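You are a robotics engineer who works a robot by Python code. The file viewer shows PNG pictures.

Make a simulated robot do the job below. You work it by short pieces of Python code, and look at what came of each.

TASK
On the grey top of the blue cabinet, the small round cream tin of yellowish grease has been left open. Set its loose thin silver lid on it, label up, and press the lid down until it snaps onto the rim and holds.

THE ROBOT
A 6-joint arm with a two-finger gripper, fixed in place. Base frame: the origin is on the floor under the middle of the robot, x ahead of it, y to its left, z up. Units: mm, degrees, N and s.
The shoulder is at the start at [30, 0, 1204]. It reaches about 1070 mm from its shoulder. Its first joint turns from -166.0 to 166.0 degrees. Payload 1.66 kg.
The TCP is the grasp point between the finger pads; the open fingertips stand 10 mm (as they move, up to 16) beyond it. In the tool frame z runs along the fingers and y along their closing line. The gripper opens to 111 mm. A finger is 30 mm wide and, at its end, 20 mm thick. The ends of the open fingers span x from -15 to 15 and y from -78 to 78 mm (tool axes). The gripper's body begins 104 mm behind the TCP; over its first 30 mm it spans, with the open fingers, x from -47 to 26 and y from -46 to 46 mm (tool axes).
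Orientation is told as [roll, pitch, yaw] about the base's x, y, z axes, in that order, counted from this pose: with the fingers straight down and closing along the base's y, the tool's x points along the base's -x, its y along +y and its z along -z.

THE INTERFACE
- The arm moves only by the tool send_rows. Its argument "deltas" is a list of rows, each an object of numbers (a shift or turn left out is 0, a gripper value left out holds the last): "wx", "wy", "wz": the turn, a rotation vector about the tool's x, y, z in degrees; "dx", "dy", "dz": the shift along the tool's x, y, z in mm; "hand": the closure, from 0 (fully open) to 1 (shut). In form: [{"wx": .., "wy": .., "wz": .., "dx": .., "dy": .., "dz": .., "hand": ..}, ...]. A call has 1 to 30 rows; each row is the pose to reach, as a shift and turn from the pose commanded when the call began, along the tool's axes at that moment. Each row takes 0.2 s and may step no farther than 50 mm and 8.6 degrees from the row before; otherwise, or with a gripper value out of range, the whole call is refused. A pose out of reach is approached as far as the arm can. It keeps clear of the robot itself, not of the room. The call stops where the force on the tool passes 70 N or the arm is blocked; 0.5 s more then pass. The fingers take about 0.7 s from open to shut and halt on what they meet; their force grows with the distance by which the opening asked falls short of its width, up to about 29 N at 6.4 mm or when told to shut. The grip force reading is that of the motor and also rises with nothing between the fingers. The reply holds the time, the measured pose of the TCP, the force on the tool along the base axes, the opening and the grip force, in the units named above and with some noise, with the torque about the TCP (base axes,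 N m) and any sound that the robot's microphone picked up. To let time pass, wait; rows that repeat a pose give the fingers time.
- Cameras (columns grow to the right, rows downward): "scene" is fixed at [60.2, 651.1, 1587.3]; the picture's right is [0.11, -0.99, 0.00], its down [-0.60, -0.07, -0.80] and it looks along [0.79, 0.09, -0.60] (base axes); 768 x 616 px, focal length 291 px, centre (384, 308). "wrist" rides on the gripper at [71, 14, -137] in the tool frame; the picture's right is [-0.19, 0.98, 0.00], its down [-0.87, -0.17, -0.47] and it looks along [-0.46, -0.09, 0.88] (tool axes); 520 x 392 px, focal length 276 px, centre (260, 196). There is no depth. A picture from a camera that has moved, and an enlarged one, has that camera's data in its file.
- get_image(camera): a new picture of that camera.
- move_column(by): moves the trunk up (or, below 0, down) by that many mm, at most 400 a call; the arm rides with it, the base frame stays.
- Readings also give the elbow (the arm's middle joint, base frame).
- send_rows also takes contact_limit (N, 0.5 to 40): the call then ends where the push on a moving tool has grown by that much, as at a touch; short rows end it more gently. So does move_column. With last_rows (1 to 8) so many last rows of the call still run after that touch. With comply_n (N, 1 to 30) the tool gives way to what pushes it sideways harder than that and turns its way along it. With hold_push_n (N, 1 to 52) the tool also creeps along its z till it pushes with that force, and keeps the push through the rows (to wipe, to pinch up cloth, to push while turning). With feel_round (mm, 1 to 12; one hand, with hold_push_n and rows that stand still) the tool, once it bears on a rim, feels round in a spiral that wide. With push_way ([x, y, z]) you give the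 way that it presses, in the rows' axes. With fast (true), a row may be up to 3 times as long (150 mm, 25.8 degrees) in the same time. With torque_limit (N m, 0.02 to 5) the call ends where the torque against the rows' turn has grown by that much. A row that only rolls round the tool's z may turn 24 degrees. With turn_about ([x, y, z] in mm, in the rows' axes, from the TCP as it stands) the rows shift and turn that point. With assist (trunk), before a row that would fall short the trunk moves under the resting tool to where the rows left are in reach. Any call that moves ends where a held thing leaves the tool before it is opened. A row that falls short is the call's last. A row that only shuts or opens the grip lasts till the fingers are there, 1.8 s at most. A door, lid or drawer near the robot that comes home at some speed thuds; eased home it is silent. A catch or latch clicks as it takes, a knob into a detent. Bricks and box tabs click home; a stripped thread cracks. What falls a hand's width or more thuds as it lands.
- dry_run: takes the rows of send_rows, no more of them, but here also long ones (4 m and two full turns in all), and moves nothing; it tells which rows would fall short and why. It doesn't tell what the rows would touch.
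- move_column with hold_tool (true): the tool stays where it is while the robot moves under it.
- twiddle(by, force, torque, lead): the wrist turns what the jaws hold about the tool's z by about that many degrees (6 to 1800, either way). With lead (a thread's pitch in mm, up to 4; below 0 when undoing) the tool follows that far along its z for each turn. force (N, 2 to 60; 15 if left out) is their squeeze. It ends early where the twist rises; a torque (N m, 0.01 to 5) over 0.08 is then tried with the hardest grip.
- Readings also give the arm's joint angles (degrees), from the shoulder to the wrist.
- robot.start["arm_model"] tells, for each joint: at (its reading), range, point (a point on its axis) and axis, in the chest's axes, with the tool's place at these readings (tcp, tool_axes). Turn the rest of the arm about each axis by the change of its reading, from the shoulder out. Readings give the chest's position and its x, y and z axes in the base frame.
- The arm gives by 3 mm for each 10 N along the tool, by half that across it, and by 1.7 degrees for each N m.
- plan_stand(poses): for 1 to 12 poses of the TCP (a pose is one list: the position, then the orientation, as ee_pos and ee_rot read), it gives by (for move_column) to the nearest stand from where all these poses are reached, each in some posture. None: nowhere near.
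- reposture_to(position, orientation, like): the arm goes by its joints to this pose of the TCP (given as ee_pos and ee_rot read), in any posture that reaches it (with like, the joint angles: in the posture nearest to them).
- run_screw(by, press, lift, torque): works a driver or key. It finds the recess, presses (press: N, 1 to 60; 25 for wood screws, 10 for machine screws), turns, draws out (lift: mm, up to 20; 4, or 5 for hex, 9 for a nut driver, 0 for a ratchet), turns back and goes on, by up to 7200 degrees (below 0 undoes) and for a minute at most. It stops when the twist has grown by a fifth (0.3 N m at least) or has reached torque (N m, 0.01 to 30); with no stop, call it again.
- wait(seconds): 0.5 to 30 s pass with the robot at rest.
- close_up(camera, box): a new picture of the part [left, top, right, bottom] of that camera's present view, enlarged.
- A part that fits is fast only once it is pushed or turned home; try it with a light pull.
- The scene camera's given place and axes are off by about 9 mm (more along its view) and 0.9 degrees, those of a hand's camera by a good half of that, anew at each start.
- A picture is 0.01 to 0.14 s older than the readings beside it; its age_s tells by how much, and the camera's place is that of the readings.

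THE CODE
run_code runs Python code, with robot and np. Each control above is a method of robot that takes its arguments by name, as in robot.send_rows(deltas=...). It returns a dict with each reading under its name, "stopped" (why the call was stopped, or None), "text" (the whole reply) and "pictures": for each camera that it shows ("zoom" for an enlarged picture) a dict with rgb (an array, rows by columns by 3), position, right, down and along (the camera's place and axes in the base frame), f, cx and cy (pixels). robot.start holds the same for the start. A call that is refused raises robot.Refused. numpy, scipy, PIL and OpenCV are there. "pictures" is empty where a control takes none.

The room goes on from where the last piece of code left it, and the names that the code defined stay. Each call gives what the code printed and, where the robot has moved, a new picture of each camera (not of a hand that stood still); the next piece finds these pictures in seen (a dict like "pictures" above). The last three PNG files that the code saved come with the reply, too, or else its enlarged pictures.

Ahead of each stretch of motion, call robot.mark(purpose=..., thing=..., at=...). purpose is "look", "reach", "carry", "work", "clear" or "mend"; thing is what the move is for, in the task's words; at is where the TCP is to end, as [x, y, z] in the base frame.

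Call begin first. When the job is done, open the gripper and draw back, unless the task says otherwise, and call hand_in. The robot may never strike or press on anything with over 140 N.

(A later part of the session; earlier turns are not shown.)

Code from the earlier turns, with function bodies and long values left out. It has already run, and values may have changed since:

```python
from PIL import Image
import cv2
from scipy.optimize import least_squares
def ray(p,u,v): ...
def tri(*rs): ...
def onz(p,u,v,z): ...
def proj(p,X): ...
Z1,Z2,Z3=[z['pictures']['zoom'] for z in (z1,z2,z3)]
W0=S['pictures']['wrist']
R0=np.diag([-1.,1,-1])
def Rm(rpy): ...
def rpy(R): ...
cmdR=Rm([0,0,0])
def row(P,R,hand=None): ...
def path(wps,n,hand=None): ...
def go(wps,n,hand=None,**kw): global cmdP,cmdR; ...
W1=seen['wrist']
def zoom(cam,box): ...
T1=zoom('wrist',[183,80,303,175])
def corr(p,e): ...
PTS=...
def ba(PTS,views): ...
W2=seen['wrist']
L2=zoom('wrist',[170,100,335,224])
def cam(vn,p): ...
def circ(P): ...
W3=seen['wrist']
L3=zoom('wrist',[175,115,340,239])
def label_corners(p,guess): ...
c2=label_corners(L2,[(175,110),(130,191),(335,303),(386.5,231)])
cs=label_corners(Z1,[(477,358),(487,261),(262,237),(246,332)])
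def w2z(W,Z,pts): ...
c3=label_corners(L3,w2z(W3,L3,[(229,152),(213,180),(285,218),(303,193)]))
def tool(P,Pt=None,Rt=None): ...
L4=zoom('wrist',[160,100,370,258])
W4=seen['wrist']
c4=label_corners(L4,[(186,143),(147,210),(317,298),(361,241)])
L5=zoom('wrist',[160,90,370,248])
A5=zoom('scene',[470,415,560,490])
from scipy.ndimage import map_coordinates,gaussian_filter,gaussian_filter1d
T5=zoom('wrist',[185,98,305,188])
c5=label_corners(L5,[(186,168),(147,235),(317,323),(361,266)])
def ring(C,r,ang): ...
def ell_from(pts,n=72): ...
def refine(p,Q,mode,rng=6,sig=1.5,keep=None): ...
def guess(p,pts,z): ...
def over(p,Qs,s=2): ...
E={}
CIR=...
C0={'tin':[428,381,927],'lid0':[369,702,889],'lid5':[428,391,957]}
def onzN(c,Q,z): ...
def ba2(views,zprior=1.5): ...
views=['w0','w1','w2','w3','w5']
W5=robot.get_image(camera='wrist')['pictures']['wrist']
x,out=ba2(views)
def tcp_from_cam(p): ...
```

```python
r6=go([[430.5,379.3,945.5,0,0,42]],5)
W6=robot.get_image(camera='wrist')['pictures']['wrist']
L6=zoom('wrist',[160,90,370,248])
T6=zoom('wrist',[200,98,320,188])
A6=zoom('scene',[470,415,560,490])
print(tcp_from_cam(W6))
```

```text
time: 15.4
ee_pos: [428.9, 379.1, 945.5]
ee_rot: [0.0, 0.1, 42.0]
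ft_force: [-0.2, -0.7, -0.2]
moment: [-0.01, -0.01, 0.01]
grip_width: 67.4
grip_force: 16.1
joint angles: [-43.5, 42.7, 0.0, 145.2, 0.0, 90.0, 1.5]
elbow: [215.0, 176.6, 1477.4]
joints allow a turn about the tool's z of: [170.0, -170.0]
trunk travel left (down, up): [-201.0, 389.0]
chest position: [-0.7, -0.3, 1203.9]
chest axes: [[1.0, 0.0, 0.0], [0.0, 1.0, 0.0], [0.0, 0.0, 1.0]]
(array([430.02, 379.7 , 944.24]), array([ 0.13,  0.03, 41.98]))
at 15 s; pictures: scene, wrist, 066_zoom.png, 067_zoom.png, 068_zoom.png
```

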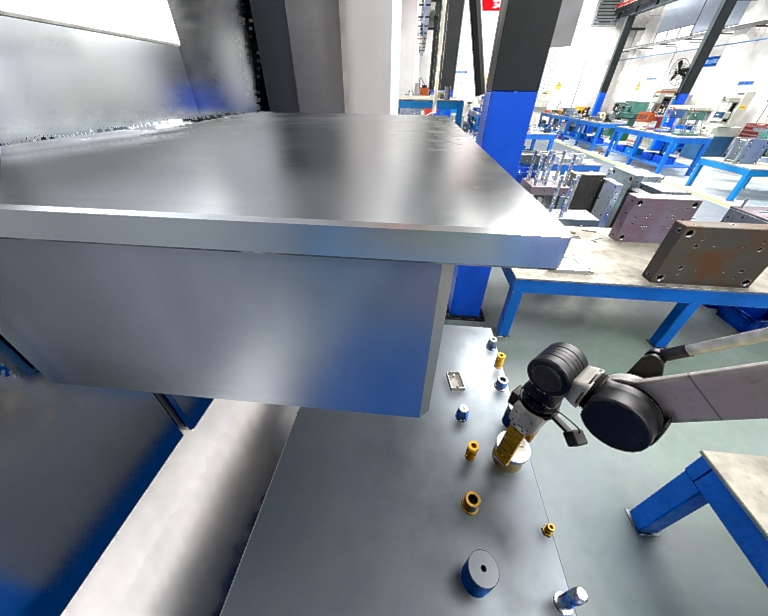

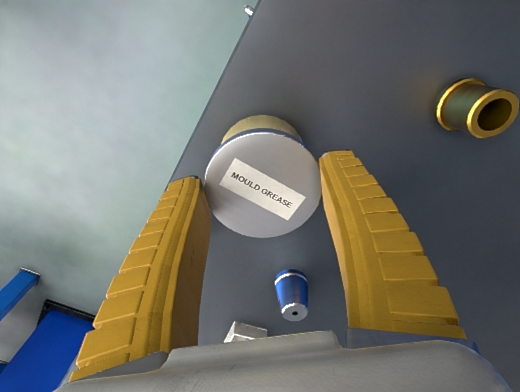

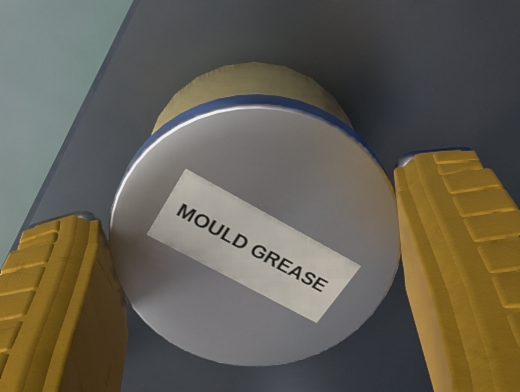

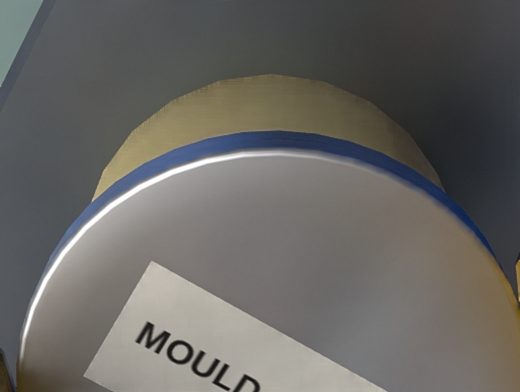

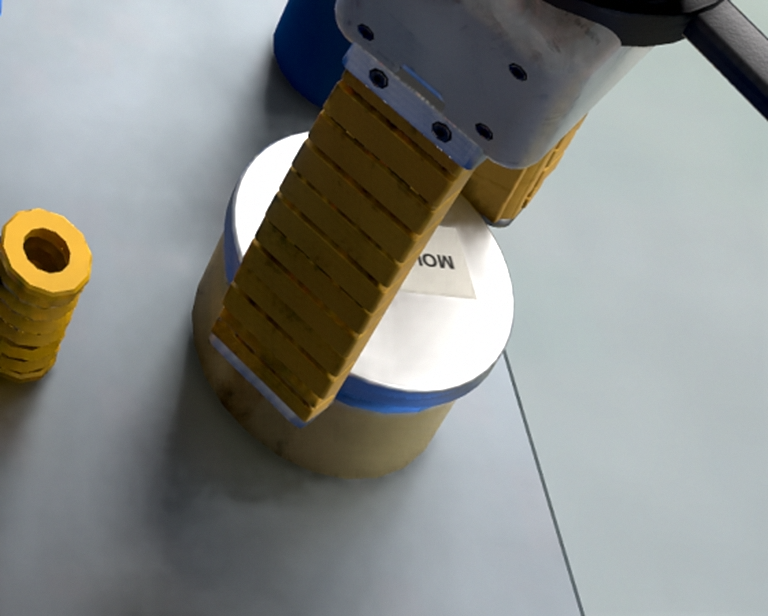

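```python
c6=label_corners(L6,[(186,168),(147,235),(317,323),(361,266)])
E['L6']=refine(L6,guess(L6,[(110,235),(401,235),(255,104),(258,366)],937),'fall',rng=4,sig=1,keep=lambda q:abs(q[0]-256)<122)
E['A6']=refine(A6,guess(A6,[(234,215),(513,303),(410,391),(300,133)],937),'fall',rng=5,sig=1,keep=lambda q:(q[0]<298 and q[1]<240) or (q[0]>360 and q[1]>240))
CIR['lid6']=('l',[('s',A6,E['A6']),('w6',L6,E['L6'])]);C0['lid6']=[431,383,937]
PTS['h6']=[('s',A6,476,298),('w6',L6,*c6[0])]
PTS['blue']=PTS['blue'][:4]+[('w6',W6,295,313.5)]
views=['w0','w1','w2','w3','w5','w6']
x,out=ba2(views);print(out['tin']-out['lid6'])
```

```text
cost 25.28462708045412 scene [ 0.47  7.09 18.08 -0.16  1.36 -0.33] wrist [-0.77  0.01 -6.54 -0.15  0.1  -0.12] radii [33.41 36.08]
spring [425.36 469.77 930.99]
blue [529.2  477.2  918.78]
dark [525.78 353.56 950.44]
lab1 [358.88 677.46 889.59]
lab2 [378.97 677.45 889.51]
lab3 [378.91 727.53 889.67]
lab4 [358.89 727.61 889.57]
h1 [418.91 367.44 958.41]
h6 [421.25 357.61 935.92]
tin [431.15 383.18 924.75]
lid0 [368.53 702.41 889.59]
lid5 [428.45 392.51 958.55]
lid6 [430.77 382.61 935.99]
[[ 0.02 -0.05  0.03  0.01 -0.01 -0.  ]
 [-0.02 -0.02 -0.01  0.    0.    0.  ]
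 [-0.23  0.27  0.2  -0.03 -0.02 -0.01]
 [ 0.43 -0.15 -0.27 -0.    0.04  0.02]
 [-0.08 -0.08  0.08  0.03 -0.01 -0.01]
 [-0.01  0.06 -0.07 -0.01  0.   -0.01]]
[  0.38   0.58 -11.25]
at 15 s; pictures: none, as the robot has not moved
```

```python
robot.mark(purpose='carry',thing='silver lid, onto the rim of the tin',at=[430.9,379.8,937])
zs=np.arange(944.7,931,-1.1)
rows=[row([430.9,379.8,z],cmdR) for z in zs]
r7=robot.send_rows(deltas=rows,contact_limit=6);print(r7['text'])
W7=robot.get_image(camera='wrist')['pictures']['wrist']
L7=zoom('wrist',[160,90,370,248])
A7=zoom('scene',[470,415,560,490])
print(tcp_from_cam(W7))
```

```text
time: 18.2
ee_pos: [431.0, 379.3, 937.6]
ee_rot: [0.0, 0.1, 42.0]
ft_force: [0.0, -0.6, 0.9]
moment: [-0.06, -0.02, -0.02]
grip_width: 67.7
grip_force: 15.5
joint angles: [-43.3, 43.8, 0.0, 146.1, 0.0, 90.0, 1.4]
elbow: [219.0, 177.4, 1476.2]
joints allow a turn about the tool's z of: [170.0, -170.0]
trunk travel left (down, up): [-201.0, 389.0]
chest position: [-0.8, -0.3, 1203.9]
chest axes: [[1.0, 0.0, 0.0001], [0.0, 1.0, 0.0], [-0.0001, 0.0, 1.0]]
stopped in row 12: the force on the tool changed by as much as was asked; the commanded pose now lies on the row's line, as far along as the tool got
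(array([431.12, 379.11, 937.74]), array([ 0.12, -0.05, 41.91]))
at 18 s; pictures: scene, wrist, 072_zoom.png, 073_zoom.png
```

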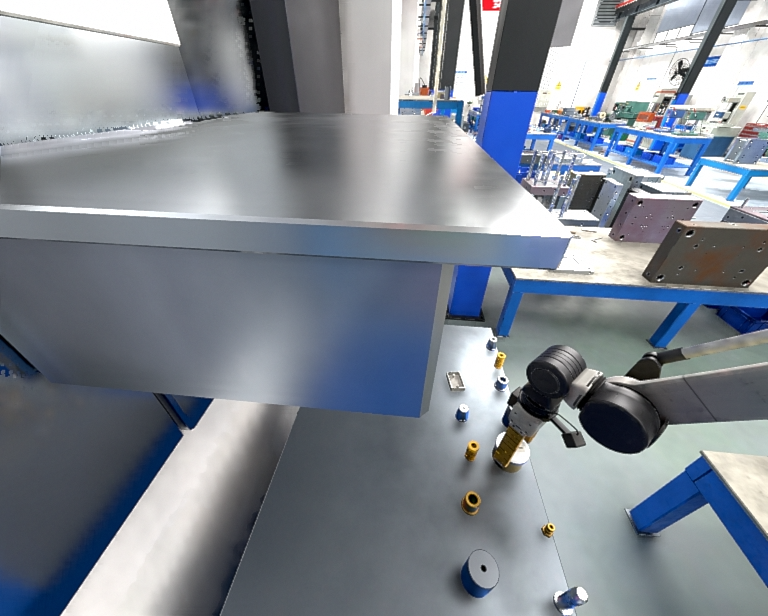

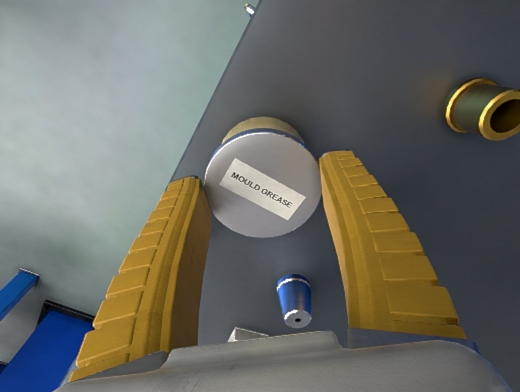

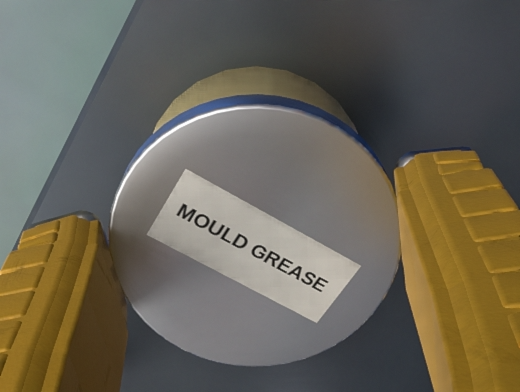

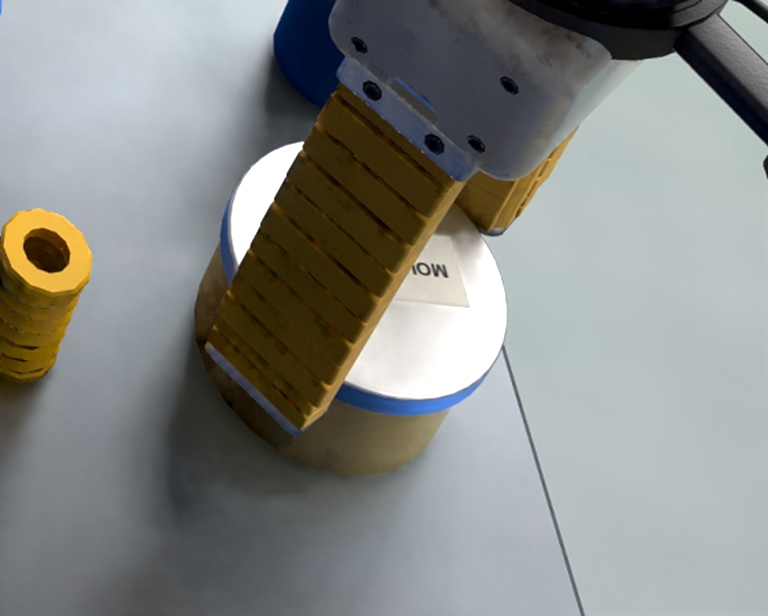

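```python
cmdP=np.array([430.9,379.8,937.6])
robot.mark(purpose='work',thing='press the lid down until it snaps onto the rim',at=[430.9,379.8,934.5])
rows=[row([430.9,379.8,937.3],cmdR,0.47),row([430.9,379.8,936.6],cmdR,0.47)]+[row([430.9,379.8,z],cmdR,0.47) for z in np.arange(935.2,921,-1.5)]
r8=robot.send_rows(deltas=rows,contact_limit=38);print(r8['text'])
W8=robot.get_image(camera='wrist')['pictures']['wrist']
L8=zoom('wrist',[160,90,370,248])
A8=zoom('scene',[470,415,560,490])
print(tcp_from_cam(W8),rows[-1])
c8=label_corners(L8,[(186,168),(147,235),(317,323),(361,266)]);print(c8-c6)
```

```text
time: 21.2
ee_pos: [431.2, 380.2, 926.4]
ee_rot: [-0.1, 0.0, 41.7]
ft_force: [-0.5, -3.0, 18.3]
moment: [0.04, -0.12, -0.06]
grip_width: 74.1
grip_force: 27.3
joint angles: [-43.5, 45.3, 0.0, 147.4, -0.2, 90.0, 1.8]
elbow: [222.1, 180.5, 1466.6]
joints allow a turn about the tool's z of: [170.0, -170.0]
trunk travel left (down, up): [-201.0, 389.0]
chest position: [-1.1, -0.1, 1203.2]
chest axes: [[1.0, 0.0, 0.0008], [0.0, 1.0, 0.0008], [-0.0008, -0.0008, 1.0]]
heard: snap
(array([429.83, 379.09, 928.15]), array([-0.16,  0.  , 41.69])) {'dx': 0.0, 'dy': 0.0, 'dz': 15.899999999999977, 'wx': 0.0, 'wy': 0.0, 'wz': 0.0, 'hand': 0.47}
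[[ 6.31  3.31]
 [ 4.52  7.47]
 [ 1.52 -0.41]
 [-3.02  1.31]]
at 21 s; pictures: scene, wrist, 077_zoom.png, 078_zoom.png
```

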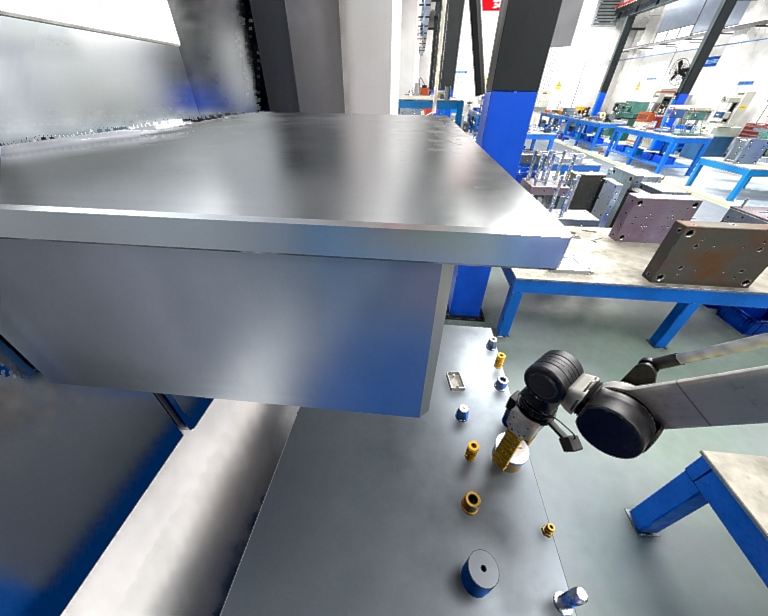

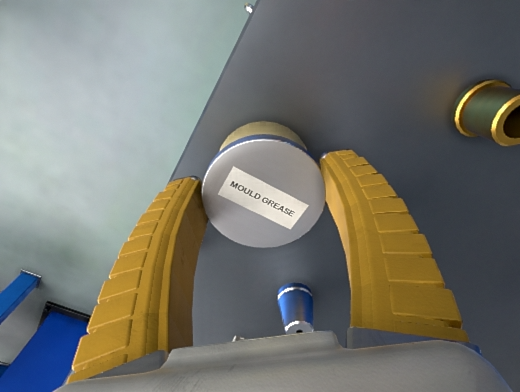

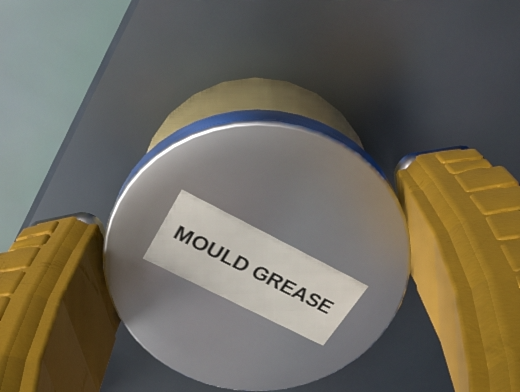

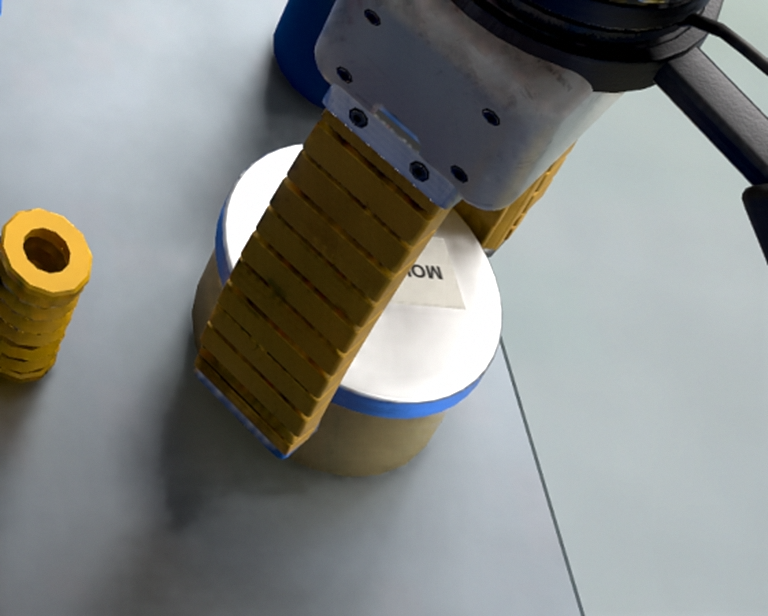

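```python
cmdP=np.array([430.9,379.8,921.7])
c8=label_corners(L8,[(182,189),(143,257),(324,346),(368,287)])
E['L8']=refine(L8,guess(L8,[(103,255),(411,255),(255,121),(260,390)],927),'fall',rng=4,sig=1,keep=lambda q:abs(q[0]-256)<128 and q[1]<385)
E['A8']=refine(A8,guess(A8,[(225,225),(502,315),(400,402),(298,145)],927),'fall',rng=5,sig=1,keep=lambda q:(q[0]<292 and q[1]<255) or (q[0]>352 and q[1]>270))
CIR['lid8']=('l',[('s',A8,E['A8']),('w8',L8,E['L8'])]);C0['lid8']=[431,383,927]
PTS['h8']=[('s',A8,465,309),('w8',L8,*c8[0])]
c7=label_corners(L7,[(186,168),(147,235),(317,323),(361,266)])
PTS['h7']=[('s',A7,470,307),('w7',L7,*c7[0])]
views=['w0','w1','w2','w3','w5','w6','w7','w8']
x,out=ba2(views);print(out['tin']-out['lid8'])
```

```text
cost 28.064640765319908 scene [-0.07  6.44 18.4  -0.21  1.4  -0.34] wrist [-0.79  0.17 -6.4  -0.12  0.1  -0.11] radii [33.4  36.06]
spring [425.45 469.76 931.01]
blue [529.28 477.15 918.73]
dark [525.82 353.51 950.5 ]
lab1 [359.01 677.51 889.51]
lab2 [379.1  677.49 889.42]
lab3 [379.05 727.58 889.57]
lab4 [359.02 727.66 889.52]
h1 [418.99 367.43 958.49]
h6 [421.3  357.59 936.04]
h8 [422.31 357.97 928.55]
h7 [422.26 357.08 929.95]
tin [431.2  383.16 924.82]
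lid0 [368.63 702.44 889.57]
lid5 [428.55 392.48 958.57]
lid6 [430.84 382.57 936.04]
lid8 [431.33 383.11 928.68]
[[ 0.01 -0.04  0.03  0.   -0.02 -0.  ]
 [-0.07 -0.02 -0.07  0.   -0.    0.  ]
 [-0.25  0.27  0.19 -0.03 -0.02 -0.01]
 [ 0.41 -0.16 -0.29 -0.    0.04  0.02]
 [-0.13 -0.1   0.02  0.03 -0.02 -0.01]
 [-0.06  0.04 -0.14 -0.01 -0.   -0.02]
 [-0.02  0.08  0.01 -0.01 -0.   -0.  ]
 [ 0.19 -0.04  0.2   0.01  0.03  0.  ]]
[-0.13  0.05 -3.86]
at 21 s; pictures: none, as the robot has not moved
```

```python
c=cam('s',Z2)
for h in (4,5,6,7,8): print('neck',h,np.linalg.norm(onz(c,445,429.5,924.8-h)[:2]-out['tin'][:2]),np.linalg.norm(onz(c,450,415.5,924.8)[:2]-out['tin'][:2]))
robot.mark(purpose='work',thing='light pull on the lid to check that it holds',at=[430.9,379.8,935])
rows=[row([430.9,379.8,z],cmdR,h) for z,h in ((924,.44),(926.5,.41),(929,.41),(931.5,.41),(933.5,.41),(935,.41))]
r9=robot.send_rows(deltas=rows);print(r9['text']);cmdP=np.array([430.9,379.8,935.])
W9=robot.get_image(camera='wrist')['pictures']['wrist']
L9=zoom('wrist',[160,100,370,258])
A9=zoom('scene',[470,415,560,490])
```

```text
neck 4 35.198894238508075 33.89938041017885
neck 5 34.72971973647589 33.89938041017885
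neck 6 34.26650305811887 33.89938041017885
neck 7 33.80948908498026 33.89938041017885
neck 8 33.35893274731894 33.89938041017885
time: 22.8
ee_pos: [431.3, 380.7, 932.1]
ee_rot: [-0.1, 0.3, 41.9]
ft_force: [0.5, -0.5, -2.3]
moment: [-0.01, -0.02, -0.01]
grip_width: 71.5
grip_force: 28.9
joint angles: [-43.5, 44.5, 0.0, 146.5, -0.1, 90.2, 1.6]
elbow: [220.2, 180.8, 1473.4]
joints allow a turn about the tool's z of: [170.0, -170.0]
trunk travel left (down, up): [-201.0, 389.0]
chest position: [0.1, -0.1, 1203.6]
chest axes: [[1.0, 0.0, 0.0], [0.0, 1.0, 0.0], [0.0, 0.0, 1.0]]
at 23 s; pictures: scene, wrist, 082_zoom.png, 083_zoom.png
```

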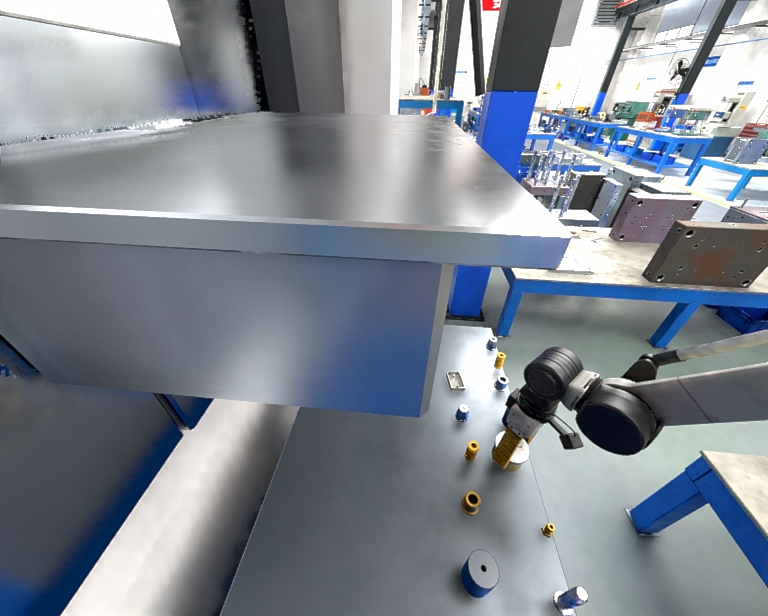

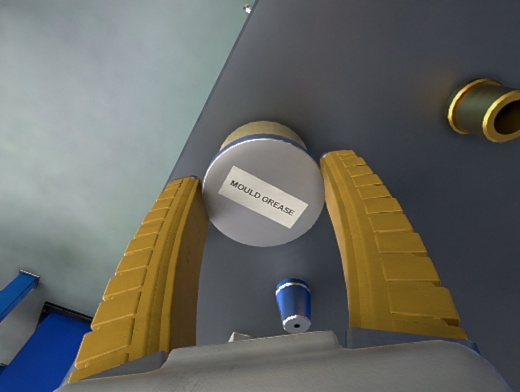

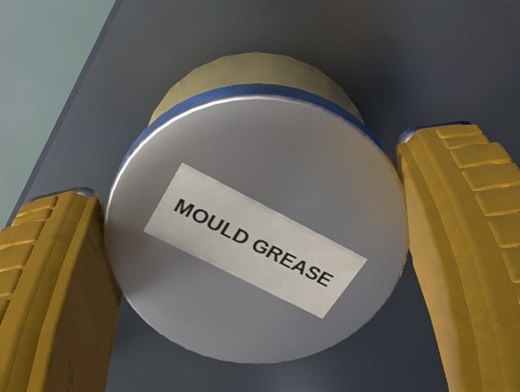

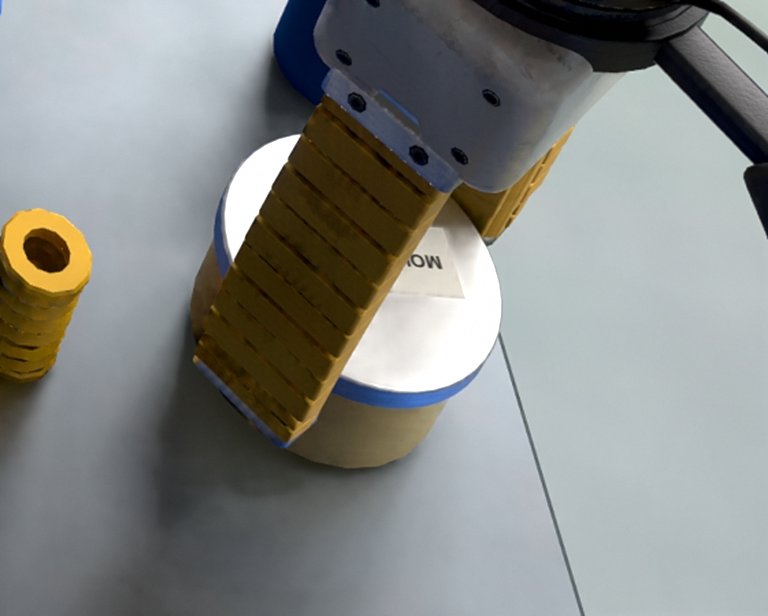

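```python
robot.mark(purpose='work',thing='set the closed tin back down after the light pull',at=[430.9,379.8,928])
rows=[row([430.6,379.5,z],cmdR) for z in np.arange(933.5,922,-1.4)]
r10=robot.send_rows(deltas=rows,contact_limit=6);print(r10['text'])
A10=zoom('scene',[470,415,560,490])
```

```text
time: 24.6
ee_pos: [431.8, 379.9, 926.4]
ee_rot: [-0.4, 0.1, 41.9]
ft_force: [-0.6, -0.4, 0.2]
moment: [-0.08, -0.07, -0.01]
grip_width: 72.1
grip_force: 28.7
joint angles: [-43.6, 45.2, 0.0, 147.0, -0.3, 90.2, 1.7]
elbow: [220.7, 181.4, 1468.8]
joints allow a turn about the tool's z of: [170.0, -170.0]
trunk travel left (down, up): [-201.0, 389.0]
chest position: [-0.0, -0.1, 1203.6]
chest axes: [[1.0, 0.0, 0.0001], [0.0, 1.0, 0.0], [-0.0001, 0.0, 1.0]]
stopped in row 7: the force on the tool changed by as much as was asked; the commanded pose now lies on the row's line, as far along as the tool got
at 25 s; pictures: scene, wrist, 086_zoom.png
```

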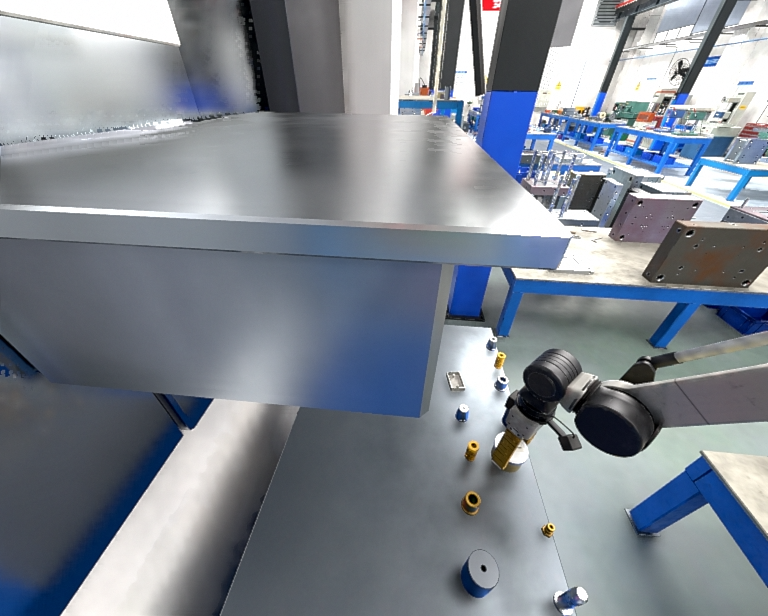

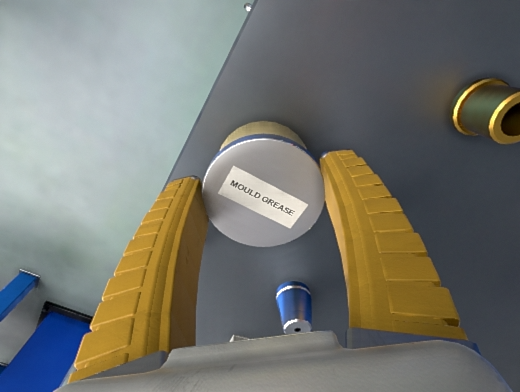

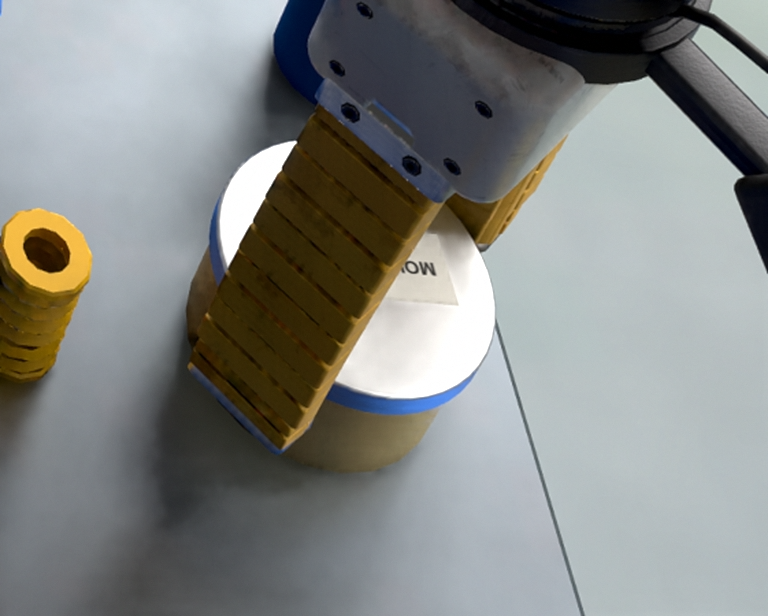

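```python
cmdP=np.array([430.6,379.5,926.5])
robot.mark(purpose='clear',thing='closed tin of grease',at=[425,320,1090])
rows=[row(cmdP,cmdR,0.14)]
rr,e=path([[430.6,379.5,975,0,0,42],[425,320,1090,0,0,42]],9,(0.14,0.0))
r11=robot.send_rows(deltas=rows+rr);print(r11['text']);cmdP=e[:3]
A11=zoom('scene',[475,420,545,485])
W11=robot.get_image(camera='wrist')['pictures']['wrist']
u,v=proj(W11,[432,384,915])
L11=zoom('wrist',[int(u-55),int(v-42),int(u+55),int(v+42)])
```

```text
time: 27.4
ee_pos: [425.9, 322.3, 1091.6]
ee_rot: [0.0, 0.2, 41.9]
ft_force: [-0.3, 0.0, -0.4]
moment: [0.02, 0.0, 0.03]
grip_width: 111.0
grip_force: 0.1
joint angles: [-39.2, 21.4, 0.0, 127.6, 0.0, 90.2, -2.7]
elbow: [135.5, 87.7, 1552.6]
joints allow a turn about the tool's z of: [170.0, -170.0]
trunk travel left (down, up): [-201.0, 389.0]
chest position: [-0.1, -0.2, 1203.6]
chest axes: [[1.0, 0.0, 0.0002], [0.0, 1.0, 0.0001], [-0.0002, -0.0001, 1.0]]
at 27 s; pictures: scene, wrist, 089_zoom.png, 091_zoom.png
```

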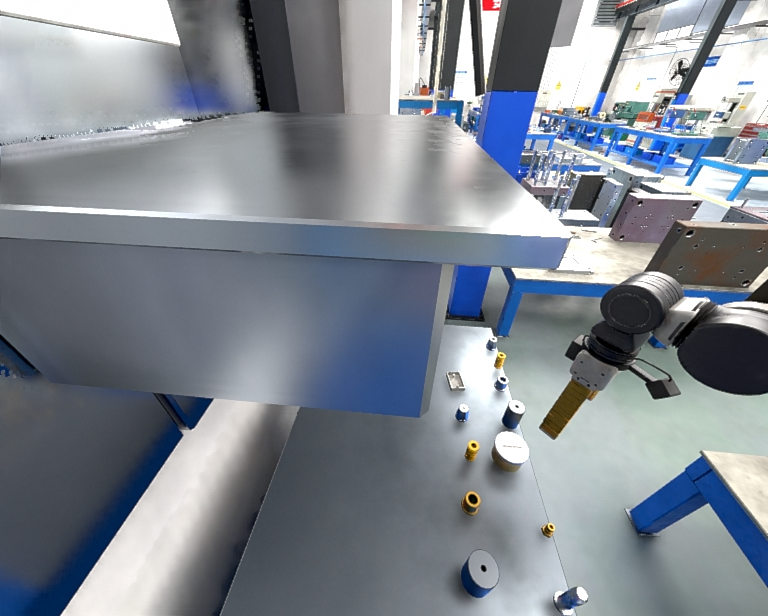

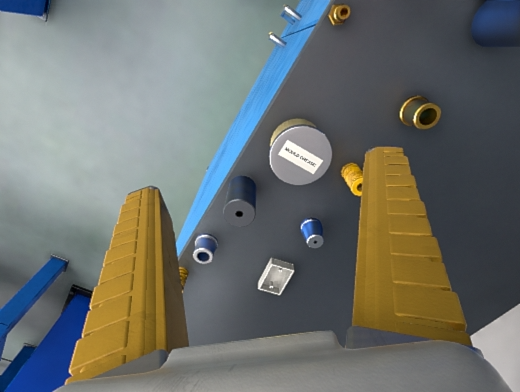

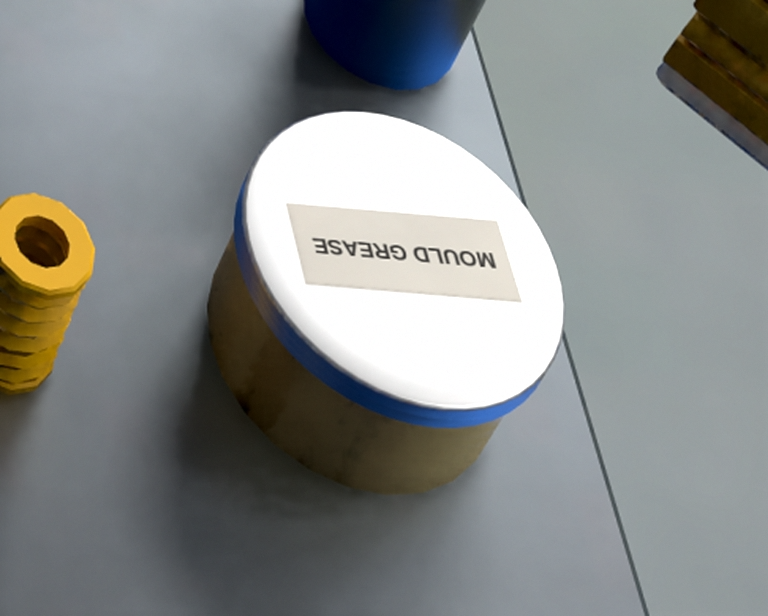

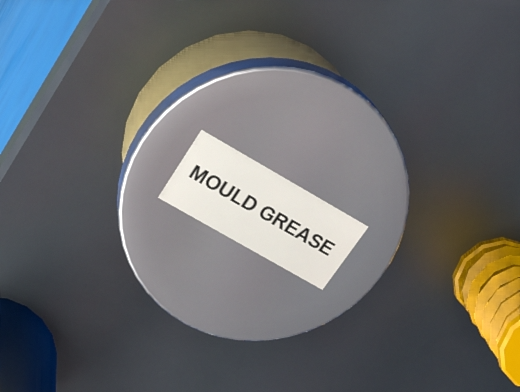

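```python
c11=label_corners(L11,[(201,129),(158,197),(323,290),(368,227)])
inv=dict(A11);inv['rgb']=255-A11['rgb']
s11=label_corners(inv,[(521,302),(497,222),(287,204),(306,284)])
for i in range(4): PTS['f%d'%i]=[('s',A11,*s11[i]),('w11',L11,*c11[i])]
views=views+['w11']
x,out=ba2(views)
print('final centre',np.mean([out['f%d'%i] for i in range(4)],0))
```

```text
cost 31.536350455266152 scene [ 0.77  6.36 18.32 -0.2   1.41 -0.32] wrist [-1.61 -0.44 -6.58 -0.25  0.09 -0.1 ] radii [33.4  36.07]
spring [425.6  468.82 931.05]
blue [529.38 476.15 919.08]
dark [525.85 352.59 950.72]
lab1 [359.25 676.64 889.55]
lab2 [379.34 676.62 889.49]
lab3 [379.3  726.7  889.69]
lab4 [359.28 726.79 889.57]
h1 [419.08 366.47 958.5 ]
h6 [421.37 356.67 936.12]
h8 [422.37 357.05 928.65]
h7 [422.36 356.17 930.08]
f0 [423.85 357.23 928.56]
f1 [443.85 357.53 928.45]
f2 [443.03 407.56 928.57]
f3 [423.04 407.28 928.55]
tin [431.33 382.22 924.87]
lid0 [368.89 701.58 889.66]
lid5 [428.66 391.53 958.62]
lid6 [430.94 381.64 936.13]
lid8 [431.42 382.18 928.79]
[[ 0.02 -0.06  0.01  0.01 -0.01 -0.  ]
 [-0.06 -0.17 -0.11  0.03 -0.   -0.  ]
 [-0.27  0.28  0.18 -0.03 -0.02 -0.01]
 [ 0.39 -0.11 -0.27 -0.01  0.04  0.02]
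 [-0.14 -0.17  0.01  0.05 -0.02 -0.01]
 [-0.05 -0.04 -0.14 -0.    0.   -0.02]
 [-0.01  0.05  0.01 -0.01 -0.   -0.  ]
 [ 0.21 -0.09  0.2   0.02  0.03  0.  ]
 [-0.03  0.57  0.06 -0.21 -0.01  0.01]]
final centre [433.44 382.4  928.53]
at 27 s; pictures: none, as the robot has not moved
```

Request:
hand_in()

```text
Handed in.
```

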